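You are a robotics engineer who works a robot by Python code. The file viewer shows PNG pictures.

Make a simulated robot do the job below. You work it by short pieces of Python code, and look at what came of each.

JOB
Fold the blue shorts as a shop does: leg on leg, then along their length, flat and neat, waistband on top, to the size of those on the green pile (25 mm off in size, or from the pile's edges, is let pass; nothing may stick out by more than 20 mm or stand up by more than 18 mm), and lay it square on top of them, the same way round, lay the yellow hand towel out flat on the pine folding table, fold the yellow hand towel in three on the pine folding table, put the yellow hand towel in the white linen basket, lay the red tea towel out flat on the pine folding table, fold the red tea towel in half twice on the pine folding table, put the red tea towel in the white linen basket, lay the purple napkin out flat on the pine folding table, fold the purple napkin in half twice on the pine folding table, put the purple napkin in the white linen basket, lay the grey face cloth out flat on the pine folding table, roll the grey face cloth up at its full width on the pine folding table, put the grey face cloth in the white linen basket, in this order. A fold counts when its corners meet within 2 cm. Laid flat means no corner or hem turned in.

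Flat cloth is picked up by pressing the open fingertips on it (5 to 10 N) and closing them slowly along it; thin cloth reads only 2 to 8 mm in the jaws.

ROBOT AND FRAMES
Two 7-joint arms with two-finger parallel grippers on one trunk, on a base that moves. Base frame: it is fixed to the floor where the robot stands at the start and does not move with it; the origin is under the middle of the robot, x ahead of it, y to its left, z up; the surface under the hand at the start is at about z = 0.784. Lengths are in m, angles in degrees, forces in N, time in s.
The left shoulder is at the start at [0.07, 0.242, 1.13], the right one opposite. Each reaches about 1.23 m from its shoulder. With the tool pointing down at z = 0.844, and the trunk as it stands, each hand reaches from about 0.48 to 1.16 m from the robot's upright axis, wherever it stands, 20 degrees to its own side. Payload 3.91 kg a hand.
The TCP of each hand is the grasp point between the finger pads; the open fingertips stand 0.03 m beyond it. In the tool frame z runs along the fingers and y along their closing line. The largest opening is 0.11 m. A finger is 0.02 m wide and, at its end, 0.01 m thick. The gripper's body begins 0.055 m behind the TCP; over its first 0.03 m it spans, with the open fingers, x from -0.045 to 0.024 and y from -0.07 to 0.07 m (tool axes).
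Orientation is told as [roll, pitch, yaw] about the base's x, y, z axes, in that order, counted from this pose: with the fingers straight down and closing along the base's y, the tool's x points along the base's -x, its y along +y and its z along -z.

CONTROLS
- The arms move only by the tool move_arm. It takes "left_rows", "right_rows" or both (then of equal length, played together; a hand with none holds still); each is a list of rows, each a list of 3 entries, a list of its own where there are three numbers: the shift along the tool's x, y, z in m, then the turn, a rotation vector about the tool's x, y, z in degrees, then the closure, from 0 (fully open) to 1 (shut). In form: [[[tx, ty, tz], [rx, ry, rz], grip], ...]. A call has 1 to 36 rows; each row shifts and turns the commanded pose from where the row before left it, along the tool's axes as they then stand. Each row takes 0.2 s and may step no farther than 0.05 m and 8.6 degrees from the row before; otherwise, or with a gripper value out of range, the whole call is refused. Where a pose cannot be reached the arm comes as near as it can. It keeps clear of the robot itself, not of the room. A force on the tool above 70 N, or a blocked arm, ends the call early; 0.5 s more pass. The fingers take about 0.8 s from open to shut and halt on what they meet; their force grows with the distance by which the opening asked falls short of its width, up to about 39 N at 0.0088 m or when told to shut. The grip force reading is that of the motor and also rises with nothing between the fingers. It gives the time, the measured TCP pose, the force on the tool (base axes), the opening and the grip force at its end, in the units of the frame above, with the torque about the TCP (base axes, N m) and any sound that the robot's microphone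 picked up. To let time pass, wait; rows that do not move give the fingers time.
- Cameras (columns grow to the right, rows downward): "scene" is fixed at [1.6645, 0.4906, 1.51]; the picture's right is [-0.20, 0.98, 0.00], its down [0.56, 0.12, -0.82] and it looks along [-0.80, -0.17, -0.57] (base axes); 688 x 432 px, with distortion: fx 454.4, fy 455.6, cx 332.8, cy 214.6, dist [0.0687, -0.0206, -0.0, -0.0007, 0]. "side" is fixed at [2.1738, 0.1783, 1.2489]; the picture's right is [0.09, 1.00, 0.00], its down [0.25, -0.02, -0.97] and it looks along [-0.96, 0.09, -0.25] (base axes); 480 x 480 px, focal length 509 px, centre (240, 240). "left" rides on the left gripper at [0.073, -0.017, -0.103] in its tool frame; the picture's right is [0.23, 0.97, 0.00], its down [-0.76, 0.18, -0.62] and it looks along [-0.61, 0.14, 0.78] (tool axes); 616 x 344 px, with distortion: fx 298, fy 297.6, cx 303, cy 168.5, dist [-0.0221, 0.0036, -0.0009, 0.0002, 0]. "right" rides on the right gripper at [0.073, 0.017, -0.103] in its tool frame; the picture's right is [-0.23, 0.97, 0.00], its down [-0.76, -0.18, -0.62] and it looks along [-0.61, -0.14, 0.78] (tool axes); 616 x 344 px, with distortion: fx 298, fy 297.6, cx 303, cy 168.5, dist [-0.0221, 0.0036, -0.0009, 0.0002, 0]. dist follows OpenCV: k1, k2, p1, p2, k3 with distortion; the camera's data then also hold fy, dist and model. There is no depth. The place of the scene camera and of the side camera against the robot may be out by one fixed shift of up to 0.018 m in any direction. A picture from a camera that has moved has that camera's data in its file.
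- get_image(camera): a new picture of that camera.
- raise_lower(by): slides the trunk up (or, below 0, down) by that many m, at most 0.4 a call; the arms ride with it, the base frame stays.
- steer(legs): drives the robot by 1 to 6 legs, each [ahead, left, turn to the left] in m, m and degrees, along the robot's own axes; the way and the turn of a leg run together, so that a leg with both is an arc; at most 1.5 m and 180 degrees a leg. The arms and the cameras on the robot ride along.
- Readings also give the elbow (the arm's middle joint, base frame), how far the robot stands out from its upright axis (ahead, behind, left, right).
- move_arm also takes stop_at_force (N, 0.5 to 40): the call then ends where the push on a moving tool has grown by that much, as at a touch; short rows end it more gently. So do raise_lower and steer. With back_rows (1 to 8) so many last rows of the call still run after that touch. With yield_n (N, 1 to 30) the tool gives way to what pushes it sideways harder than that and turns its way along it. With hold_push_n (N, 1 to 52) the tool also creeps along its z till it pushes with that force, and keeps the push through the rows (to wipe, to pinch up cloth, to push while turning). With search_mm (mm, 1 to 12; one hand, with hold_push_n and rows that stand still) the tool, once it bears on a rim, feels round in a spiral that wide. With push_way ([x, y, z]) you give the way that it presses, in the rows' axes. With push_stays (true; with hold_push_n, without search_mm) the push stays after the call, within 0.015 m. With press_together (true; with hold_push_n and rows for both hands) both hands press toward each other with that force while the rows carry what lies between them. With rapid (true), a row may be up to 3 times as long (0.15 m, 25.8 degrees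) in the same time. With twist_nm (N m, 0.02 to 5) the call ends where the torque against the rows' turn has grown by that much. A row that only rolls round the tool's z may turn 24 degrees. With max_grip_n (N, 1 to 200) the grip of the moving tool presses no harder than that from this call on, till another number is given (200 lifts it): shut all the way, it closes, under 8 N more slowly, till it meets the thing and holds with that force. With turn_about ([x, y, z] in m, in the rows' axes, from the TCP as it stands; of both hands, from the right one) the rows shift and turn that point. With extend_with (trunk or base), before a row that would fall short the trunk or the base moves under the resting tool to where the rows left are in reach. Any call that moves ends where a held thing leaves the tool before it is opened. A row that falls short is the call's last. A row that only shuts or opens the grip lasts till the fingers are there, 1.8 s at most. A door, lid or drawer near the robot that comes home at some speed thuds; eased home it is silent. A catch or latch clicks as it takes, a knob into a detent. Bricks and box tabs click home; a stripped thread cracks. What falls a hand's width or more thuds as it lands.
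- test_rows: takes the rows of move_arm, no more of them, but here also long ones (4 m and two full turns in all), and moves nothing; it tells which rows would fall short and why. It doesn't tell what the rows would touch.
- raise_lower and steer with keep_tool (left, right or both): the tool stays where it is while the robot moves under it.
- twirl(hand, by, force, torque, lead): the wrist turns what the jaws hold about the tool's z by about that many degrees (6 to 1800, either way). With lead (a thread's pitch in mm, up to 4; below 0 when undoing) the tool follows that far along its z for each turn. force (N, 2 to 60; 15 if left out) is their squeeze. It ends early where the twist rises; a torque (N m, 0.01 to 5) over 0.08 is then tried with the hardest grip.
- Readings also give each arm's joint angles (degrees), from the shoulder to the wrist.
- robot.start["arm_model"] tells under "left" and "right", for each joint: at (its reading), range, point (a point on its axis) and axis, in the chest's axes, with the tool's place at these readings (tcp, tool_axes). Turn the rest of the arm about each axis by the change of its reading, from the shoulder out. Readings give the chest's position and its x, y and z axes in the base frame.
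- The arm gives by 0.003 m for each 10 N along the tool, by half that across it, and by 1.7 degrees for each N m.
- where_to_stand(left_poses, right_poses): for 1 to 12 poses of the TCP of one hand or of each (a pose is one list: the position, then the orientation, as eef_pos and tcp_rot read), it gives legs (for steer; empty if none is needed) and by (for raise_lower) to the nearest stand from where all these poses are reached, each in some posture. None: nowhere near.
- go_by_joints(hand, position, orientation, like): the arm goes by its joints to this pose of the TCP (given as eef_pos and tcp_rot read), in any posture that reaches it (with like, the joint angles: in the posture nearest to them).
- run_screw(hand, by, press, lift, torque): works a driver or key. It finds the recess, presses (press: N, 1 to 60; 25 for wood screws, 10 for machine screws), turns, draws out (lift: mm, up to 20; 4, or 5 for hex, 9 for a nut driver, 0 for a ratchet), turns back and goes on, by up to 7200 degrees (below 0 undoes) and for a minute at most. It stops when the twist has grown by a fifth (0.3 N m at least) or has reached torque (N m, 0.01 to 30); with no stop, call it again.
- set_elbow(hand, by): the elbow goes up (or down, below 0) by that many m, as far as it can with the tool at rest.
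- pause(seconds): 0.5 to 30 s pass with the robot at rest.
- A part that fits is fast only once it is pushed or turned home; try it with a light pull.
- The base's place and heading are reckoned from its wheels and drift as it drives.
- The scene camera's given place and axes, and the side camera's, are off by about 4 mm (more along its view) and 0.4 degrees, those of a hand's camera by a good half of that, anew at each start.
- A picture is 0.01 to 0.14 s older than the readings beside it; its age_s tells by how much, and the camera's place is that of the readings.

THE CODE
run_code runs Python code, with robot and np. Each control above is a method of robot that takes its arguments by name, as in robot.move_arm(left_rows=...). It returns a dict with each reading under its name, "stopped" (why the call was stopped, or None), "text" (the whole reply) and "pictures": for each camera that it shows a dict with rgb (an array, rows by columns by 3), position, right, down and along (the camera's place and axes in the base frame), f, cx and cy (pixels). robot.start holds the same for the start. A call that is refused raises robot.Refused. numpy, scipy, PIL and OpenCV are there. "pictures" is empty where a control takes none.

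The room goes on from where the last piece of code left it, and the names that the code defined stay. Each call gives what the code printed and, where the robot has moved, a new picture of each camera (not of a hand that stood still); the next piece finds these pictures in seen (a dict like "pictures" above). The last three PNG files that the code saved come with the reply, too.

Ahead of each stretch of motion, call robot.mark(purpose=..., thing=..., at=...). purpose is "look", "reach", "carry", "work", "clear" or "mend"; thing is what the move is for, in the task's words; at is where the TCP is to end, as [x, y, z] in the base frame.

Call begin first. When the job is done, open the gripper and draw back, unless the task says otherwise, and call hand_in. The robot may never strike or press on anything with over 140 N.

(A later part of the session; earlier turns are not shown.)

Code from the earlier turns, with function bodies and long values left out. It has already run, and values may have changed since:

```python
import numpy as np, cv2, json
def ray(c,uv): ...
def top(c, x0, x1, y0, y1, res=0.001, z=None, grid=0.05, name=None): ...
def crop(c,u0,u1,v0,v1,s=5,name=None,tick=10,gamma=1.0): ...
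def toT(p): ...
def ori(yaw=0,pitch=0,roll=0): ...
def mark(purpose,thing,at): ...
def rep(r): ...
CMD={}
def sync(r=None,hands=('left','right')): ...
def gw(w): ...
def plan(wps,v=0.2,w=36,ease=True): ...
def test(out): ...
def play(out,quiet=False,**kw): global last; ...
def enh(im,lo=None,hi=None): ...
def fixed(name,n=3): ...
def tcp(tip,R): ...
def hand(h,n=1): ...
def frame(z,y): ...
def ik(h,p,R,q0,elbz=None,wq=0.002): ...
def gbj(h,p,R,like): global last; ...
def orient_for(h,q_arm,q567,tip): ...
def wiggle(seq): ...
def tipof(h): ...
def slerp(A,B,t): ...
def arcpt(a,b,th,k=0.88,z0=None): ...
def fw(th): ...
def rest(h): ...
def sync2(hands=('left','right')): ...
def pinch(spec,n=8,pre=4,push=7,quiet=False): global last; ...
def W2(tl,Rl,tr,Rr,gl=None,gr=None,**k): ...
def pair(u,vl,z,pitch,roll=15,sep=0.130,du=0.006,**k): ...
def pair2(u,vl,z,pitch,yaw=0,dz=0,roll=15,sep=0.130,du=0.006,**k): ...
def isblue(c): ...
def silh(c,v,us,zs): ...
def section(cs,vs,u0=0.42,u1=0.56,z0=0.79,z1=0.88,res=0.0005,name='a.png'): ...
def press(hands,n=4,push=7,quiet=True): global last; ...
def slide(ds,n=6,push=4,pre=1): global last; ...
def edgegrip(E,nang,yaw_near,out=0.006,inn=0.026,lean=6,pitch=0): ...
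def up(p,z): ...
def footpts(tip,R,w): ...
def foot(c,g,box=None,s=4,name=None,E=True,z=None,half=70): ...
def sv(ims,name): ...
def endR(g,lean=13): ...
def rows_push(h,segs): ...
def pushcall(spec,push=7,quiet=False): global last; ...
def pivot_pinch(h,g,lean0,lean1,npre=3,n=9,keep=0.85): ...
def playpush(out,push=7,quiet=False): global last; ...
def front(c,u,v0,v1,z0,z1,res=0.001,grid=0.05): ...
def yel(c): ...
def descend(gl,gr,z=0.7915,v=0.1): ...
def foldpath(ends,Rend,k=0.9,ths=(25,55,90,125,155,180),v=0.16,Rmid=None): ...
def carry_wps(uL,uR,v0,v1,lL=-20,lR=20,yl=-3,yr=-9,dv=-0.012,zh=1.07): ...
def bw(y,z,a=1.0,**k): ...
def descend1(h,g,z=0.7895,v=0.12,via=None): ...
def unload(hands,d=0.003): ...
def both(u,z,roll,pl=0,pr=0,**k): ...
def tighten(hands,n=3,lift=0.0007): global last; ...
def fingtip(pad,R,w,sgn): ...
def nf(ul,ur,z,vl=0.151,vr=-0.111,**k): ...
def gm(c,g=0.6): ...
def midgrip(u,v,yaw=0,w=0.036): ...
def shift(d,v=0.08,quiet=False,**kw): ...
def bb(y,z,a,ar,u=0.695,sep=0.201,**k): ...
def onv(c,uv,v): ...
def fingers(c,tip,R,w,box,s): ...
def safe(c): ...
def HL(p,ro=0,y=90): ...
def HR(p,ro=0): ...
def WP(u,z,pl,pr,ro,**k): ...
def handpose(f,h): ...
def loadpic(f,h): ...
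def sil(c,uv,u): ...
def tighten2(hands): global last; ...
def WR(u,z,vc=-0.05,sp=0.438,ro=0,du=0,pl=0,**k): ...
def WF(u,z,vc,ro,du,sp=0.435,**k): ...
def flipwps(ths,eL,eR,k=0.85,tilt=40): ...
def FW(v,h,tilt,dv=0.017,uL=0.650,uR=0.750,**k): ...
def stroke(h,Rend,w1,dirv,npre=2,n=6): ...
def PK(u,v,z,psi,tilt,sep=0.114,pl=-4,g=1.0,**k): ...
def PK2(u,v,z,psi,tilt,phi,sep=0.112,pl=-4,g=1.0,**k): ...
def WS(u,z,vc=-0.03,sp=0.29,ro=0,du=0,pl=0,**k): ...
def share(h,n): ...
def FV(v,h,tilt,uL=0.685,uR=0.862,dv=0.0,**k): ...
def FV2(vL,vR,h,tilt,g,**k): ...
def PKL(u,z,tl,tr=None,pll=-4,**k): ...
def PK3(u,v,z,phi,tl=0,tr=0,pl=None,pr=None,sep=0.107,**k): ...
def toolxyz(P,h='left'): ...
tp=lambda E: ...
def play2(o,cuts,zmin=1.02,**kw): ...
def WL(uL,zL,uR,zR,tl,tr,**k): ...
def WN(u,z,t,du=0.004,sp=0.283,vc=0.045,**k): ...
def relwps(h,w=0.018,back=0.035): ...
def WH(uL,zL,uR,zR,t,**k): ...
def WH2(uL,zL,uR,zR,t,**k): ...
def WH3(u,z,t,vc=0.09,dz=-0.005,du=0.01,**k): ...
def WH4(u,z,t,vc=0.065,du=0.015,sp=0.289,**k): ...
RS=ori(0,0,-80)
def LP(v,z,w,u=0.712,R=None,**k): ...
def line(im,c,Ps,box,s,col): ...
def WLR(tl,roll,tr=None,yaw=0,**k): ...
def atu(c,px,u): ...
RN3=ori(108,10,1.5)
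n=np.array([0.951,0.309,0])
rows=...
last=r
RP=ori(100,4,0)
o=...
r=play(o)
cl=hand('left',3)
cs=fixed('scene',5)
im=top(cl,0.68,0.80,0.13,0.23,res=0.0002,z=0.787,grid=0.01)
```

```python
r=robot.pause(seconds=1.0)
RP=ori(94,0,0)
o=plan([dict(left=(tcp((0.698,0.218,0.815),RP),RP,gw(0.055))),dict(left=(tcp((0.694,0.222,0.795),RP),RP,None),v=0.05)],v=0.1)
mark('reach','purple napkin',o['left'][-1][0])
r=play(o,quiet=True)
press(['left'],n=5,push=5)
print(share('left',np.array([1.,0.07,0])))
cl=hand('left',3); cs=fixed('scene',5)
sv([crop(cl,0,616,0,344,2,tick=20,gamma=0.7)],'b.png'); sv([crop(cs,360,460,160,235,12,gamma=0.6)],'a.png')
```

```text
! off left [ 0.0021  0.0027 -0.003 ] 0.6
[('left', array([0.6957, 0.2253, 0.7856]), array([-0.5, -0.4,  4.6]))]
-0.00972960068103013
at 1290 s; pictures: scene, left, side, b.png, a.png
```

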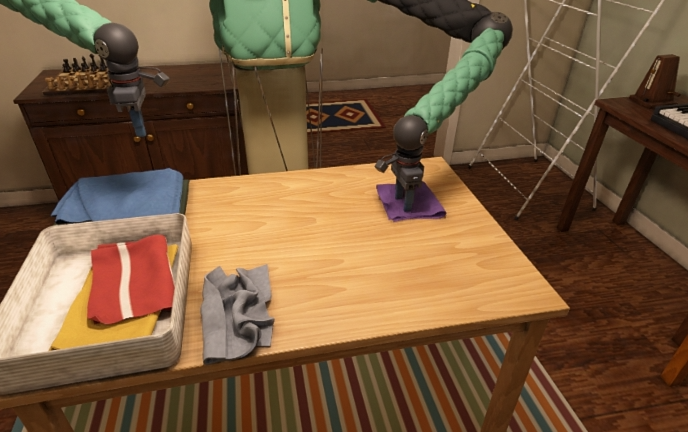

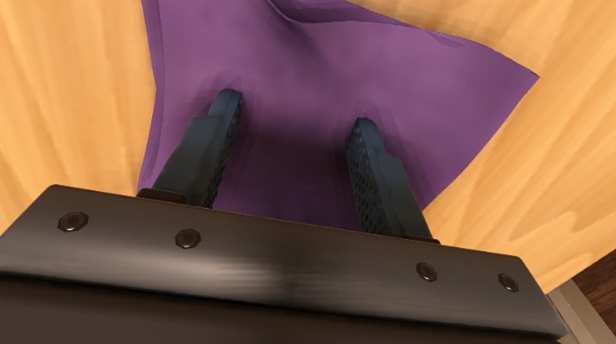

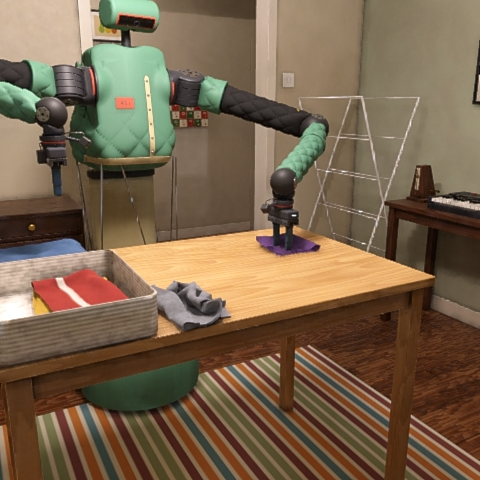

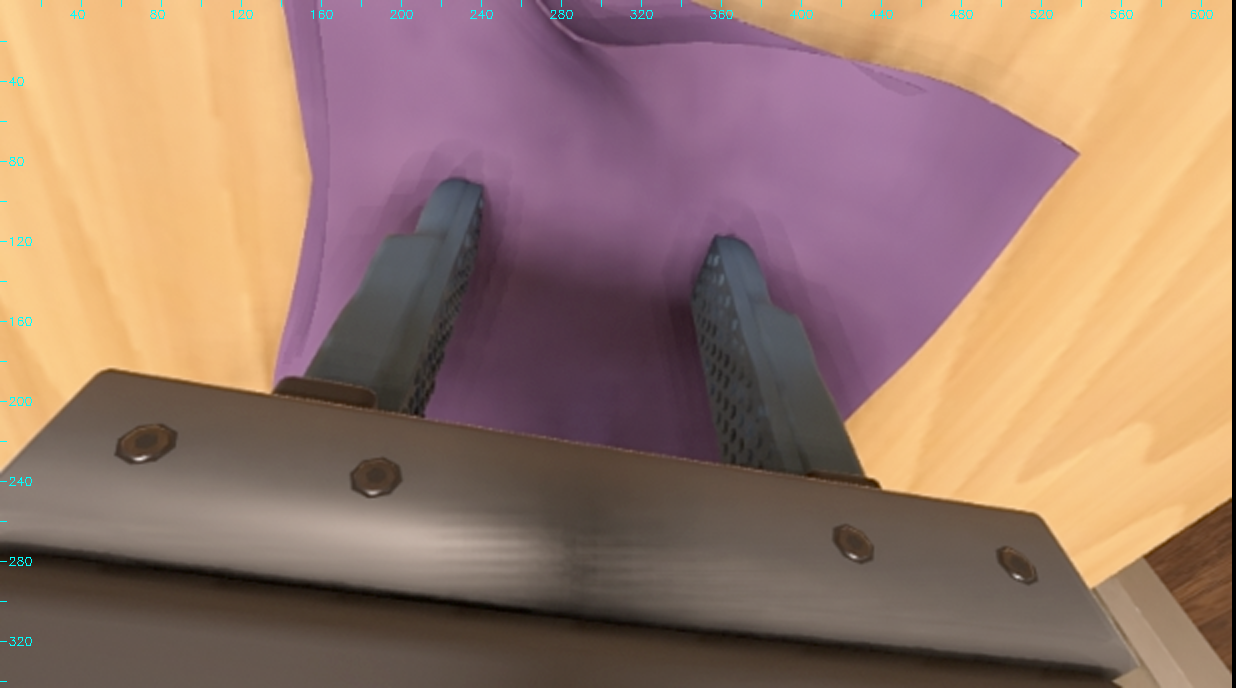

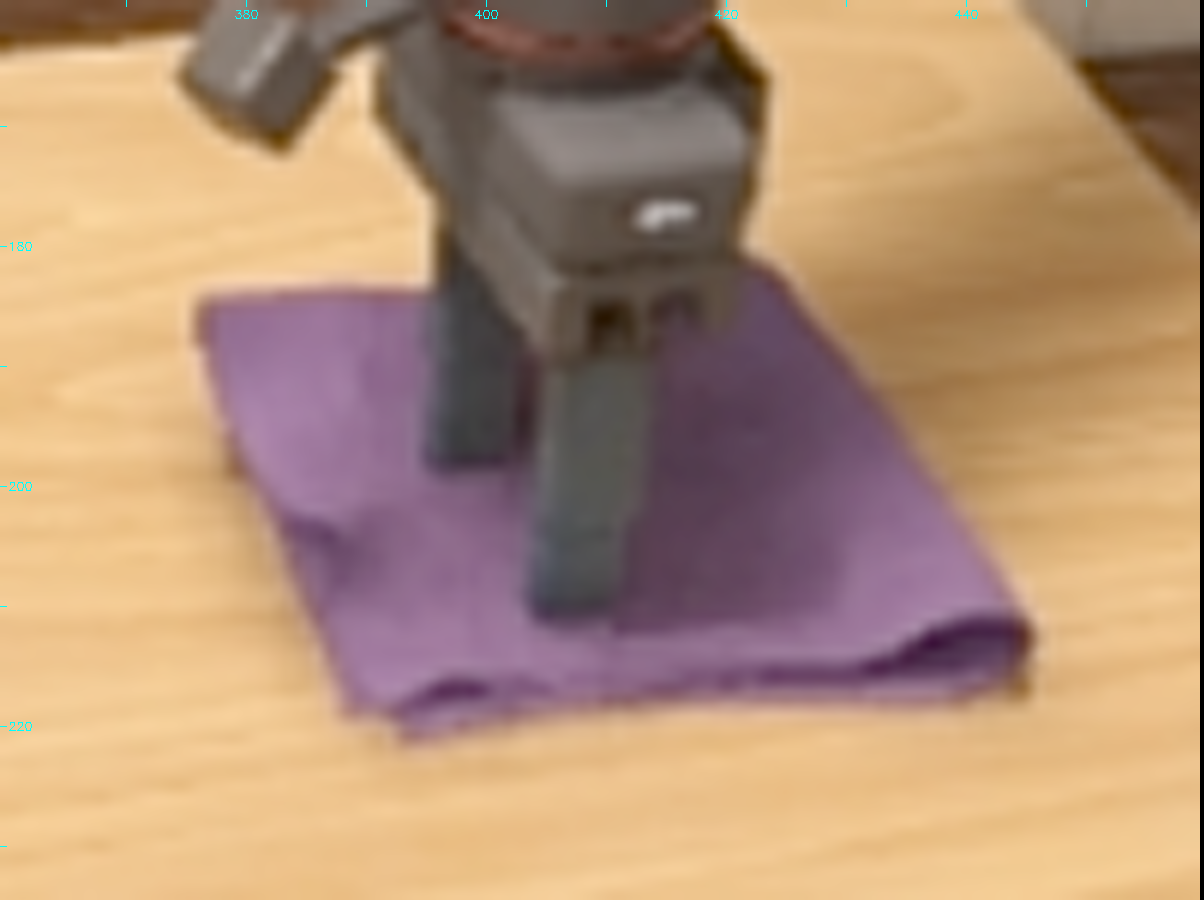

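```python
z=tipof('left')[2]
def SL(u,v,yaw,**k):
    R=ori(yaw,0,0); return dict(left=(tcp((u,v,z),R),R,None),**k)
o=plan([SL(0.695,0.275,5),SL(0.693,0.345,-70),SL(0.692,0.385,-89),SL(0.692,0.427,-90,v=0.05)],v=0.1,w=38)
print(len(o['left']),test(o))
if len(o['left'])<=36:
    mark('carry','purple napkin',o['left'][-1][0])
    r=playpush(o,push=5)
    cl=hand('left',3); cs=fixed('scene',5); cd=fixed('side',5)
    sv([crop(cl,0,616,0,344,2,tick=20,gamma=0.7)],'b.png'); sv([crop(cs,420,520,160,235,12,gamma=0.6)],'a.png')
```

```text
Traceback (most recent call last):
  File "code437", line 5, in <module>
    o=plan([SL(0.695,0.275,5),SL(0.693,0.345,-70),SL(0.692,0.385,-89),SL(0.692,0.427,-90,v=0.05)],v=0.1,w=38)
                                                                      ~~^^^^^^^^^^^^^^^^^^^^^^^^
TypeError: SL() got multiple values for argument 'v'
at 1290 s; pictures: none, as the robot has not moved
```

```python
def SL(uu,vv,yaw,**k):
    R=ori(yaw,0,0); return dict(left=(tcp((uu,vv,z),R),R,None),**k)
o=plan([SL(0.695,0.275,5),SL(0.693,0.345,-70),SL(0.692,0.385,-89),SL(0.692,0.427,-90,v=0.05)],v=0.1,w=38)
tt=test(o); print(len(o['left']),tt)
if len(o['left'])<=36 and tt.startswith('every'):
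    mark('carry','purple napkin',o['left'][-1][0])
    r=playpush(o,push=5)
    cl=hand('left',3); cs=fixed('scene',5); cd=fixed('side',5)
    sv([crop(cl,0,616,0,344,2,tick=20,gamma=0.7)],'b.png'); sv([crop(cs,420,520,160,235,12,gamma=0.6)],'a.png')
```

```text
30 every row is in reach
t 1296.5 stopped: None
L [0.6919 0.427  0.8164] ypr [-90.2  -0.4  -0.2] F [-1.5 -1.6  5.6] w 0.0548 g 0.1 q [67, 65, -93, 94, 78, -67, -58] elb [0.29 0.64 1.21]
R [ 0.581  -0.4492  1.0288] ypr [-90.1   0.2   0.1] F [ 0.1 -0.9  0.4] w 0.0 g 24.5 q [108, 69, -122, 124, -93, 74, -36] elb [ 0.27 -0.81  1.35]
chest [-0.023 -0.077  1.308]
  > left joints allow a turn about the tool's z of: [110.0, -230.0]
  > stops so far: 2
left tip [0.6918 0.4268 0.7864]
at 1297 s; pictures: scene, left, side, b.png, a.png
```

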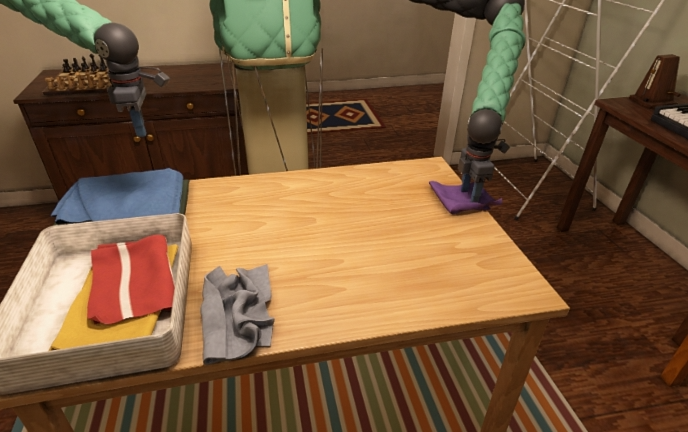

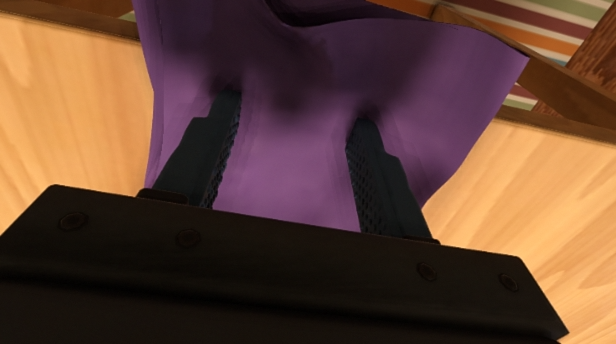

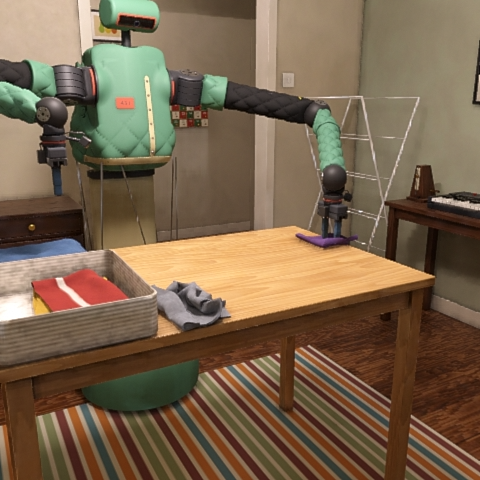

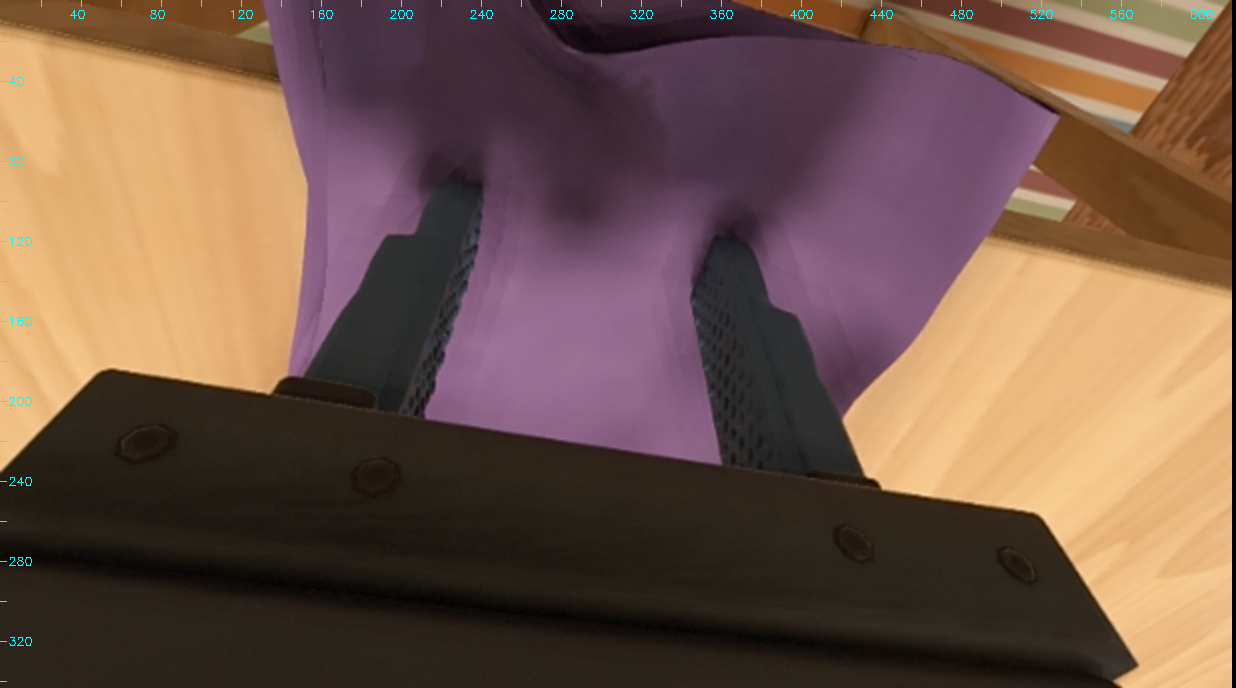

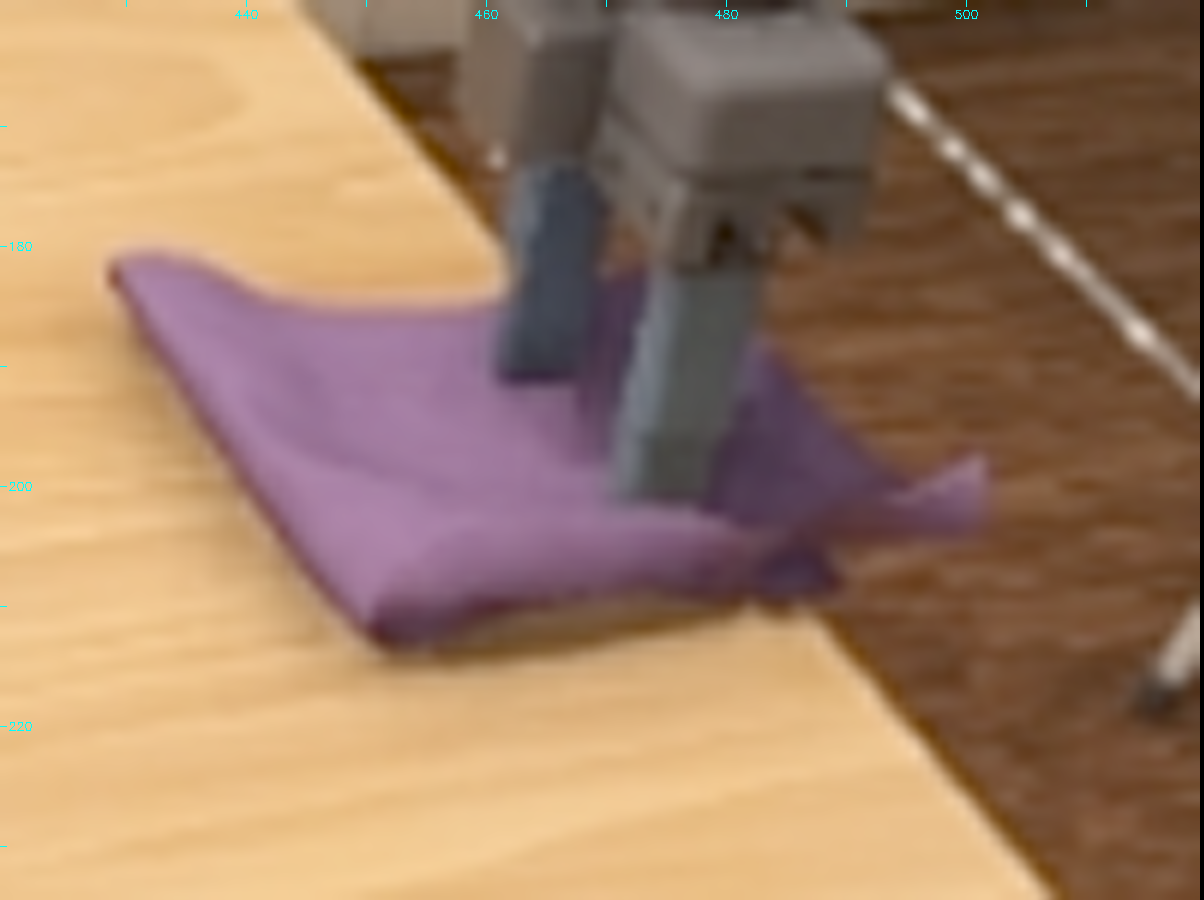

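```python
sync2(['left'])
def TL(t,R,g=None,**k): return dict(left=(tcp(t,R),R,g),**k)
R1=ori(-90,0,0)
o=plan([TL((0.692,0.429,0.812),ori(-86,0,0),v=0.08),TL((0.68,0.485,0.85),ori(-50,0,-30),gw(0.06)),TL((0.666,0.535,0.81),ori(-12,0,-68)),LP(0.525,0.745,0.06,u=0.660)],v=0.15,w=40)
tt=test(o); print(len(o['left']),tt)
if tt.startswith('every'):
    mark('reach','purple napkin',o['left'][-1][0])
    r=play(o)
    cl=hand('left',3); cs=fixed('scene',5); cd=fixed('side',5); clA=cl
    sv([crop(cl,150,500,0,260,3,tick=10,gamma=0.6)],'b.png'); sv([crop(cs,420,520,160,235,12,gamma=0.6)],'a.png')
```

```text
18 every row is in reach
t 1301.3 stopped: None
L [0.6616 0.5469 0.7764] ypr [ -0.2   0.3 -79.8] F [-0.  -0.6 -0.7] w 0.0598 g 0.0 q [40, 58, -68, 50, 160, -95, -33] elb [0.26 0.61 1.08]
R [ 0.5804 -0.4478  1.0287] ypr [-90.1   0.    0.1] F [ 0.5  0.4 -0.4] w 0.0 g 24.2 q [108, 69, -122, 124, -93, 74, -36] elb [ 0.28 -0.81  1.36]
chest [-0.025 -0.076  1.308]
  > left joints allow a turn about the tool's z of: [150.0, -200.0]
  > stops so far: 2
  ! off left [ 0.0016 -0.0024 -0.0034] 0.4
at 1301 s; pictures: scene, left, side, b.png, a.png
```

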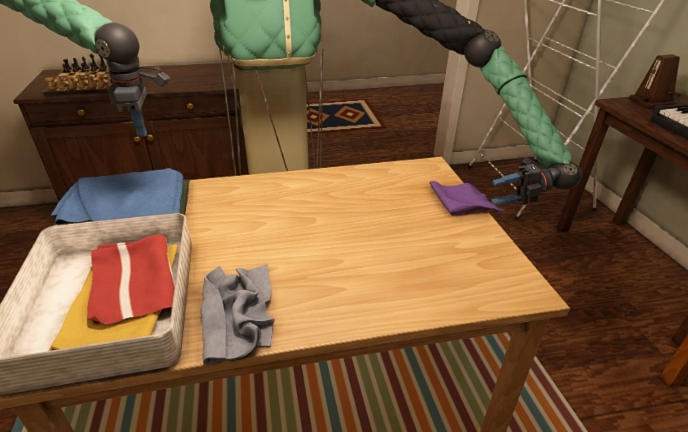

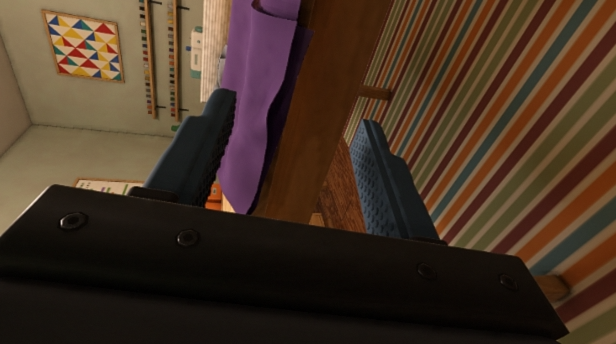

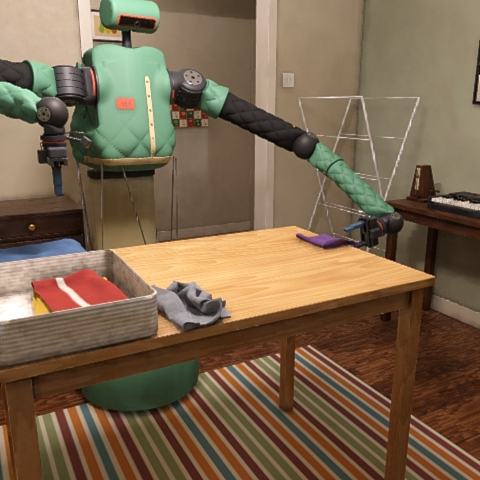

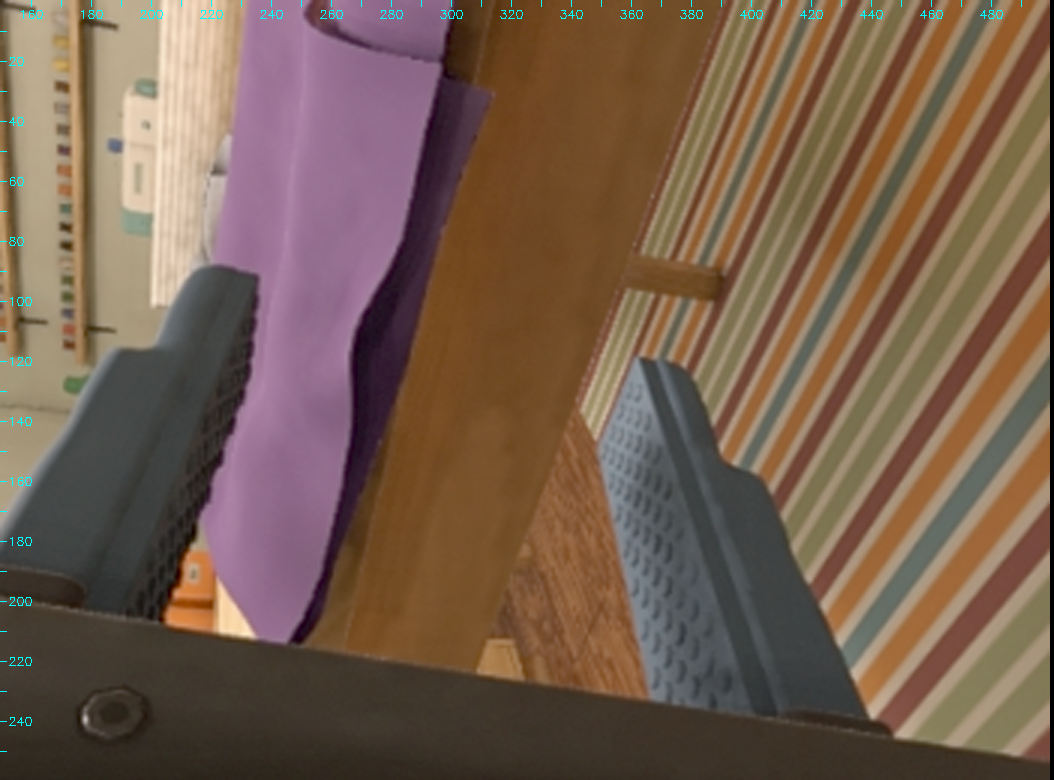

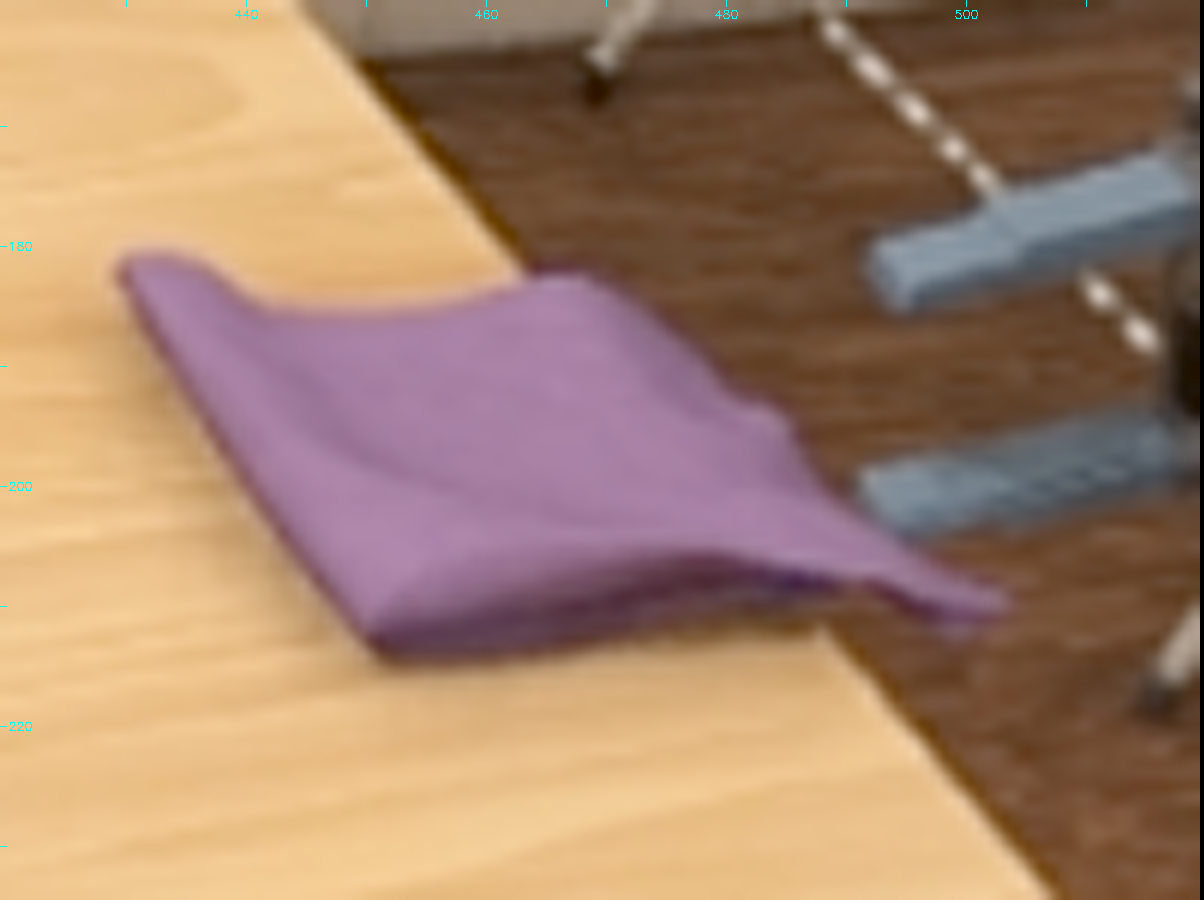

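```python
c=cl['position']
for px in [(314,31),(297,22),(298,75),(286,120),(270,165)]:
    D=ray(cl,[px])[0]
    print(px,[ (c+D*(v-c[1])/D[1]).round(4).tolist() for v in (0.465,0.475,0.485)])
U0=0.660
o=plan([LP(0.49,0.742,0.056,u=U0),LP(0.447,0.742,0.054,u=U0),LP(0.454,0.754,0.052,u=U0,v=0.035),LP(0.457,0.768,0.05,u=U0,v=0.035)],v=0.07) if False else None
def LQ(vv,zz,w,**k):
    d=LP(vv,zz,w,u=U0); d.update(k); return d
o=plan([LQ(0.49,0.742,0.056),LQ(0.447,0.743,0.054),LQ(0.454,0.755,0.052,v=0.03),LQ(0.457,0.769,0.05,v=0.03)],v=0.07)
tt=test(o); print(len(o['left']),tt)
if tt.startswith('every'):
    mark('reach','purple napkin',o['left'][-1][0])
    r=play(o)
    cl=hand('left',1); cl=hand('left',5); cs=fixed('scene',5)
    sv([crop(cl,180,480,0,260,4,tick=10,gamma=0.5)],'b.png'); sv([crop(cs,420,520,160,235,12,gamma=0.6)],'a.png')
```

```text
(314, 31) [[0.6294, 0.465, 0.7611], [0.6271, 0.475, 0.7639], [0.6247, 0.485, 0.7666]]
(297, 22) [[0.6266, 0.465, 0.7722], [0.6244, 0.475, 0.7743], [0.6222, 0.485, 0.7764]]
(298, 75) [[0.6573, 0.465, 0.7644], [0.6533, 0.475, 0.7669], [0.6494, 0.485, 0.7695]]
(286, 120) [[0.6909, 0.465, 0.7653], [0.6852, 0.475, 0.7678], [0.6794, 0.485, 0.7703]]
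(270, 165) [[0.7328, 0.465, 0.7696], [0.7247, 0.475, 0.7719], [0.7166, 0.485, 0.7741]]
11 every row is in reach
t 1304.0 stopped: None
L [0.6622 0.4821 0.7954] ypr [ -0.1   0.1 -79.6] F [0.2 0.9 0.2] w 0.0507 g 0.0 q [26, 57, -43, 62, 147, -89, -23] elb [0.22 0.6  1.04]
R [ 0.5805 -0.4479  1.0286] ypr [-90.2   0.    0.1] F [ 0.1 -0.2 -0.3] w 0.0 g 24.0 q [108, 69, -122, 124, -93, 74, -36] elb [ 0.28 -0.81  1.36]
chest [-0.024 -0.077  1.308]
  > left joints allow a turn about the tool's z of: [160.0, -200.0]
  > stops so far: 2
  ! off left [ 0.0022 -0.0001 -0.0034] 0.4
at 1304 s; pictures: scene, left, side, b.png, a.png
```

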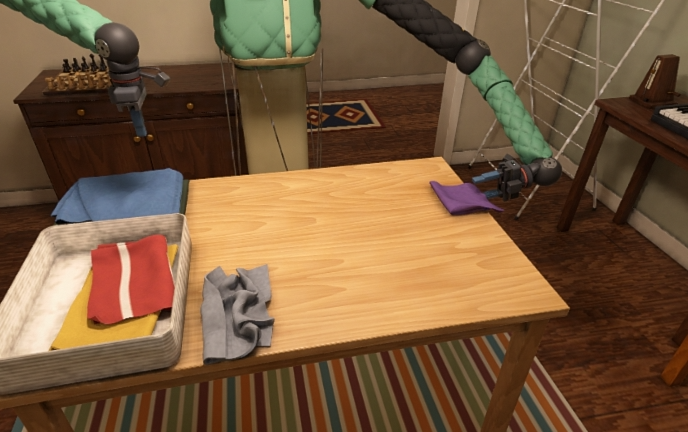

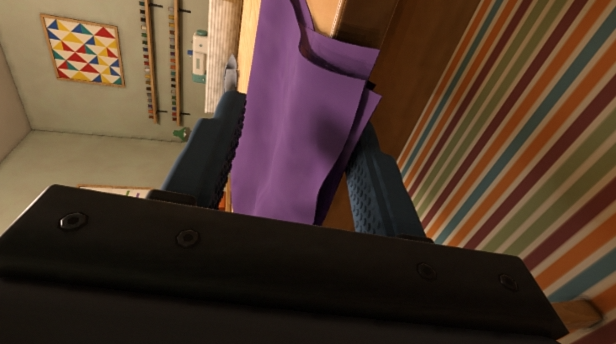

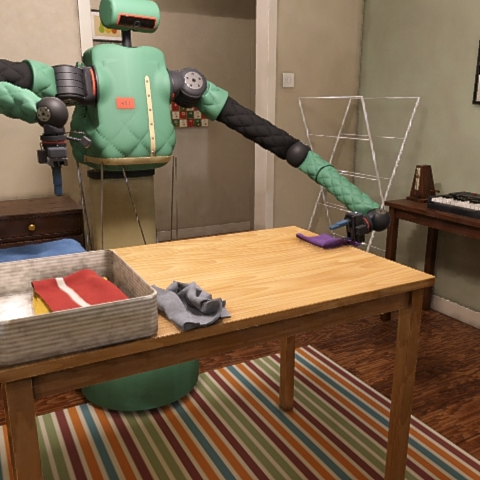

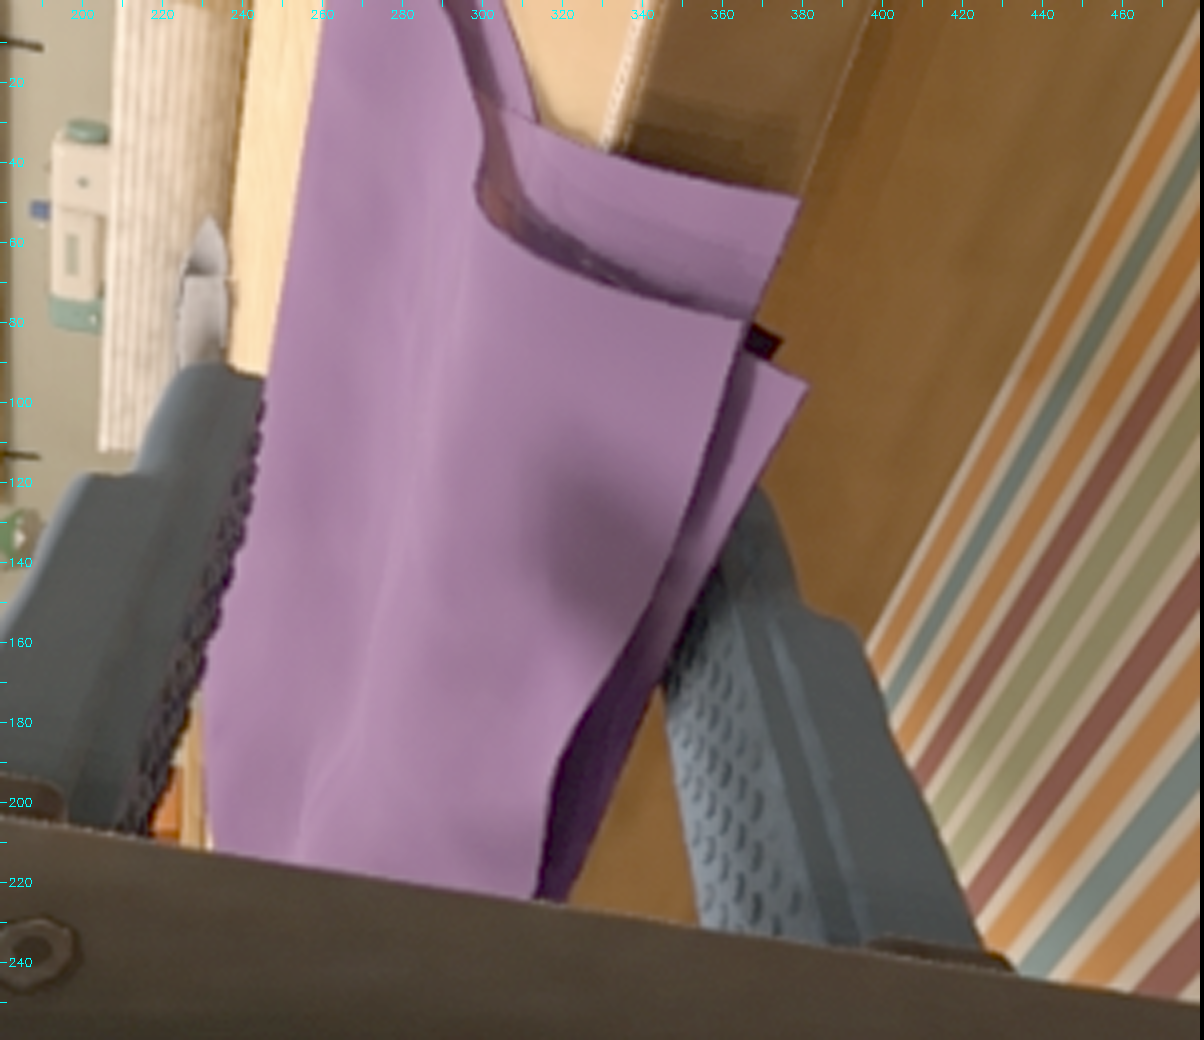

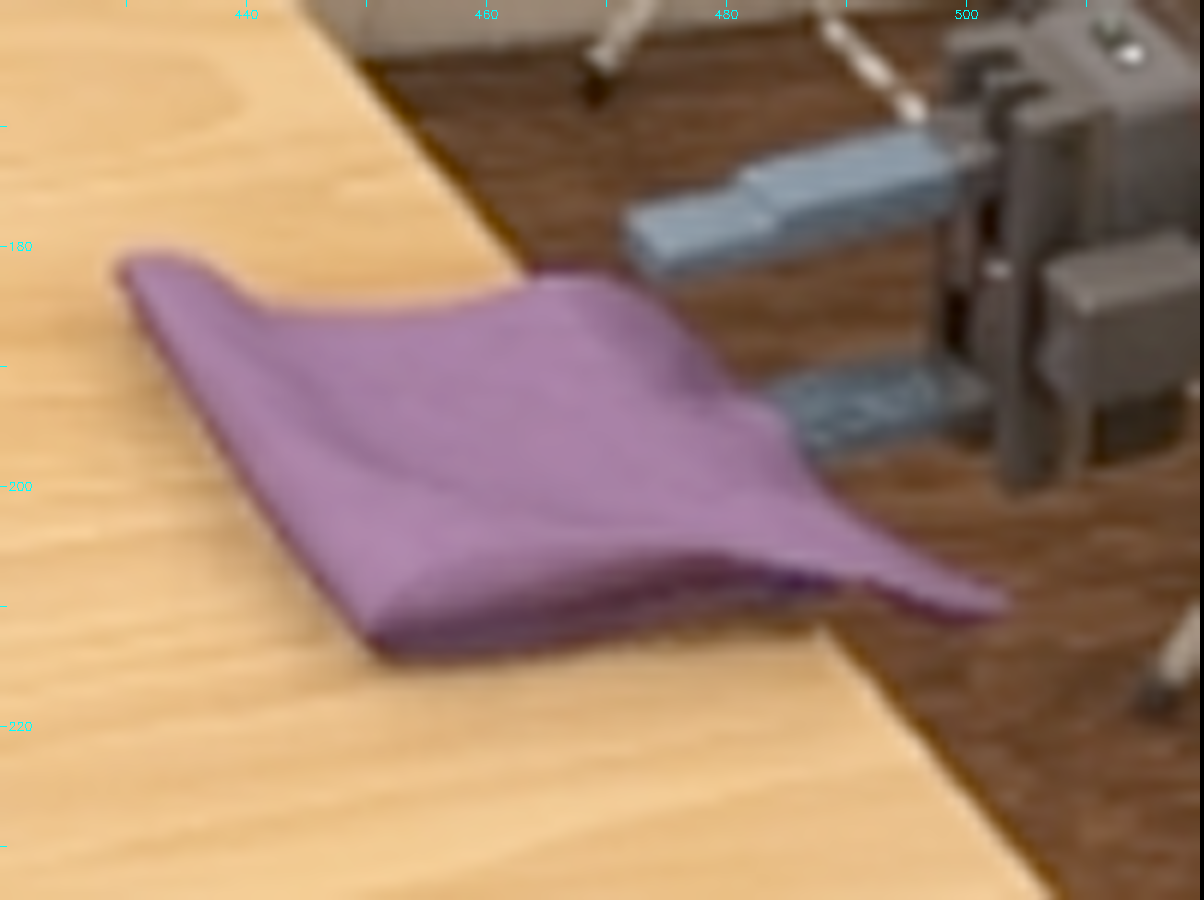

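```python
t=np.array([U0,0.4565,0.7925])
o=plan([TL(t,RS,gw(0.012),n=6),dict(left=(None,None,1.0),n=2)],v=0.03)
r=play(o,max_grip_n=12,quiet=True)
r=robot.move_arm(left_rows=[[[0,0,0],[0,0,0],1.0]]*3,max_grip_n=12); last=r; rep(r)
cl=hand('left',1); cl=hand('left',5); cs=fixed('scene',5)
sv([crop(cl,180,480,0,260,4,tick=10,gamma=0.5)],'b.png'); sv([crop(cs,420,520,160,235,12,gamma=0.6)],'a.png')
```

```text
! off left [ 0.0027 -0.0015 -0.0038] 0.2
t 1308.9 stopped: None
L [0.6627 0.4845 0.7939] ypr [ -0.1   0.2 -79.9] F [-0.1  0.6  0.8] w 0.0036 g 12.0 q [26, 56, -43, 62, 146, -90, -23] elb [0.22 0.61 1.03]
R [ 0.5805 -0.4479  1.0286] ypr [-90.2   0.    0.1] F [-0.2  0.6  0.2] w 0.0 g 24.6 q [108, 69, -122, 124, -93, 74, -36] elb [ 0.28 -0.81  1.36]
chest [-0.024 -0.077  1.308]
  > left joints allow a turn about the tool's z of: [160.0, -200.0]
  > stops so far: 2
at 1309 s; pictures: scene, left, side, b.png, a.png
```

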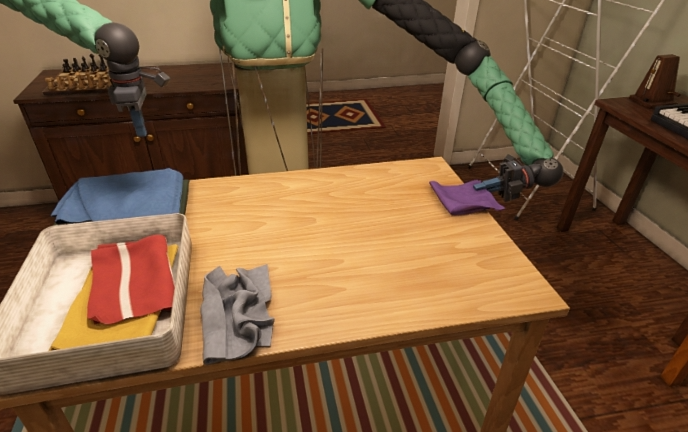

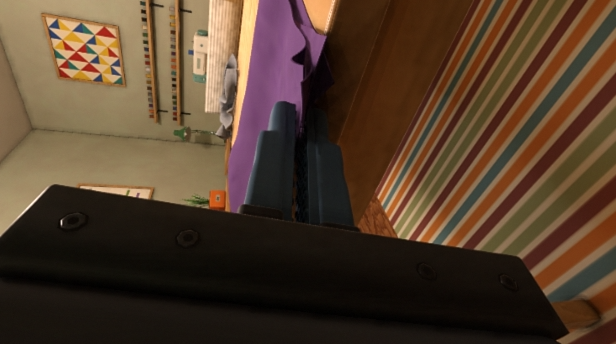

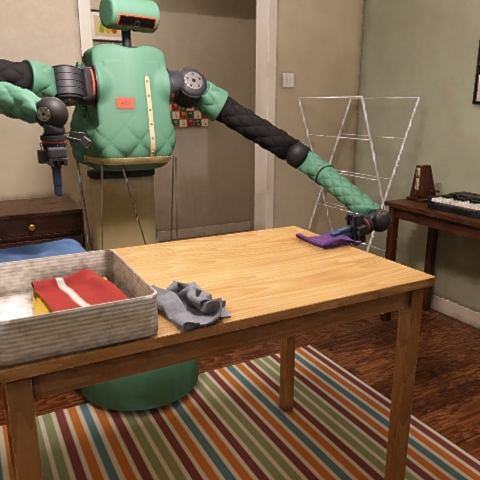

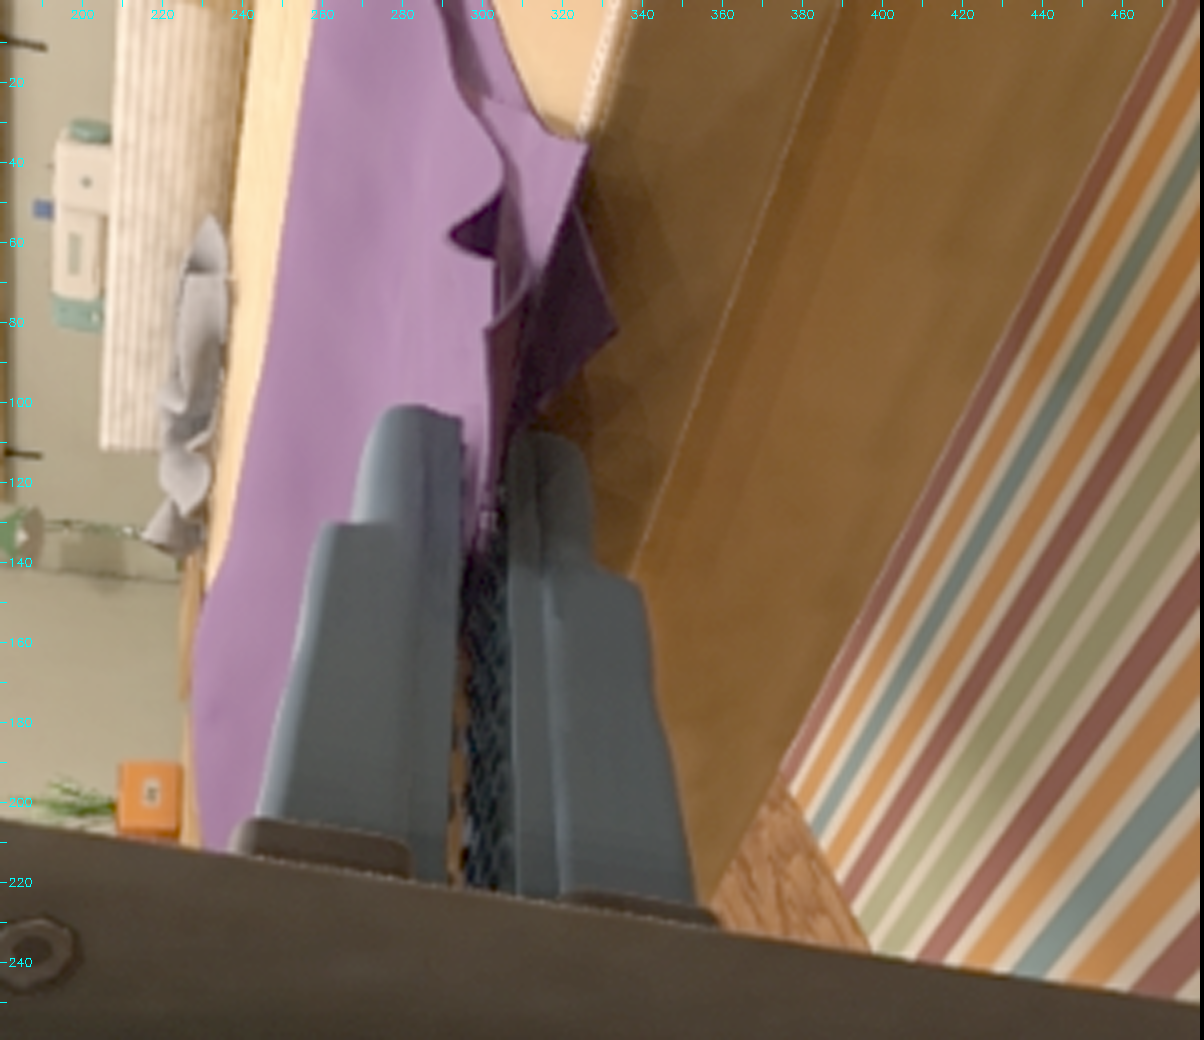

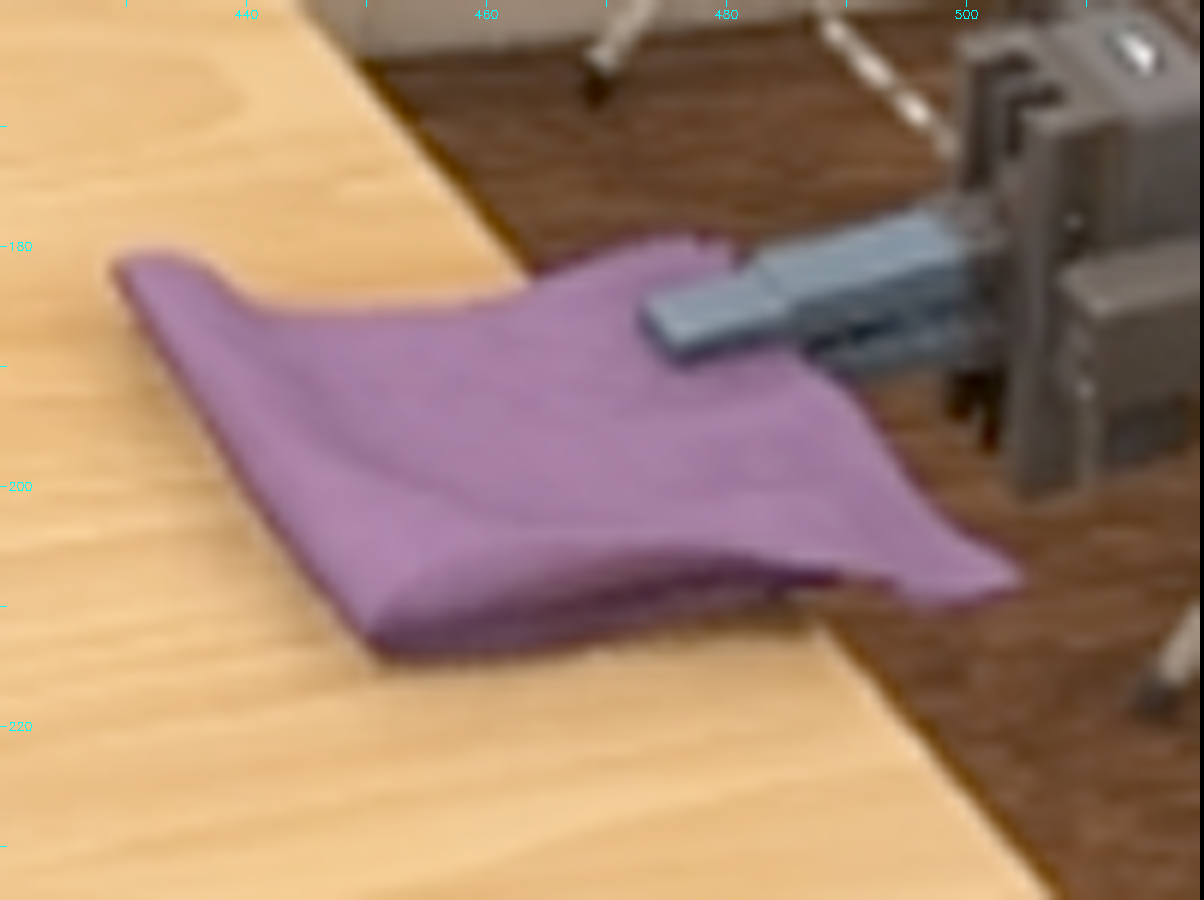

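```python
o=plan([TL((0.662,0.452,0.85),ori(0,0,-66),v=0.12),TL((0.675,0.42,0.96),ori(0,0,-45),v=0.16),TL((0.73,0.17,1.04),ori(0,0,-36)),TL((0.82,-0.28,1.06),ori(0,0,-38)),TL((0.843,-0.49,1.045),ori(0,0,-42),v=0.16)],v=0.24,w=36)
tt=test(o); print(len(o['left']),tt)
if tt.startswith('every'):
    mark('carry','purple napkin',o['left'][-1][0])
    r=play(o)
    cl=hand('left',1); cl=hand('left',3); cs=fixed('scene',5); cd=fixed('side',5); cr=hand('right',2)
    sv([crop(cl,0,616,0,344,2,tick=20,gamma=0.7)],'b.png'); sv([crop(cs,0,220,90,380,4,gamma=0.7),crop(cd,0,180,140,380,5,gamma=0.7)],'a.png')
```

```text
34 every row is in reach
t 1316.7 stopped: None
L [ 0.8459 -0.4721  1.0588] ypr [  0.    0.1 -41.7] F [ 0.5  0.4 -0.8] w 0.0036 g 12.2 q [69, -8, -65, 56, 81, -65, 54] elb [0.55 0.06 1.14]
R [ 0.5808 -0.45    1.029 ] ypr [-90.1   0.2   0.2] F [-0.9 -0.2 -0.1] w 0.0 g 24.4 q [108, 69, -122, 124, -93, 74, -36] elb [ 0.28 -0.81  1.36]
chest [-0.023 -0.083  1.311]
  > left joints allow a turn about the tool's z of: [220.0, -120.0]
  > stops so far: 2
  ! off left [ 0.0029 -0.0022 -0.0085] 0.3
at 1318 s; pictures: scene, left, side, b.png, a.png
```

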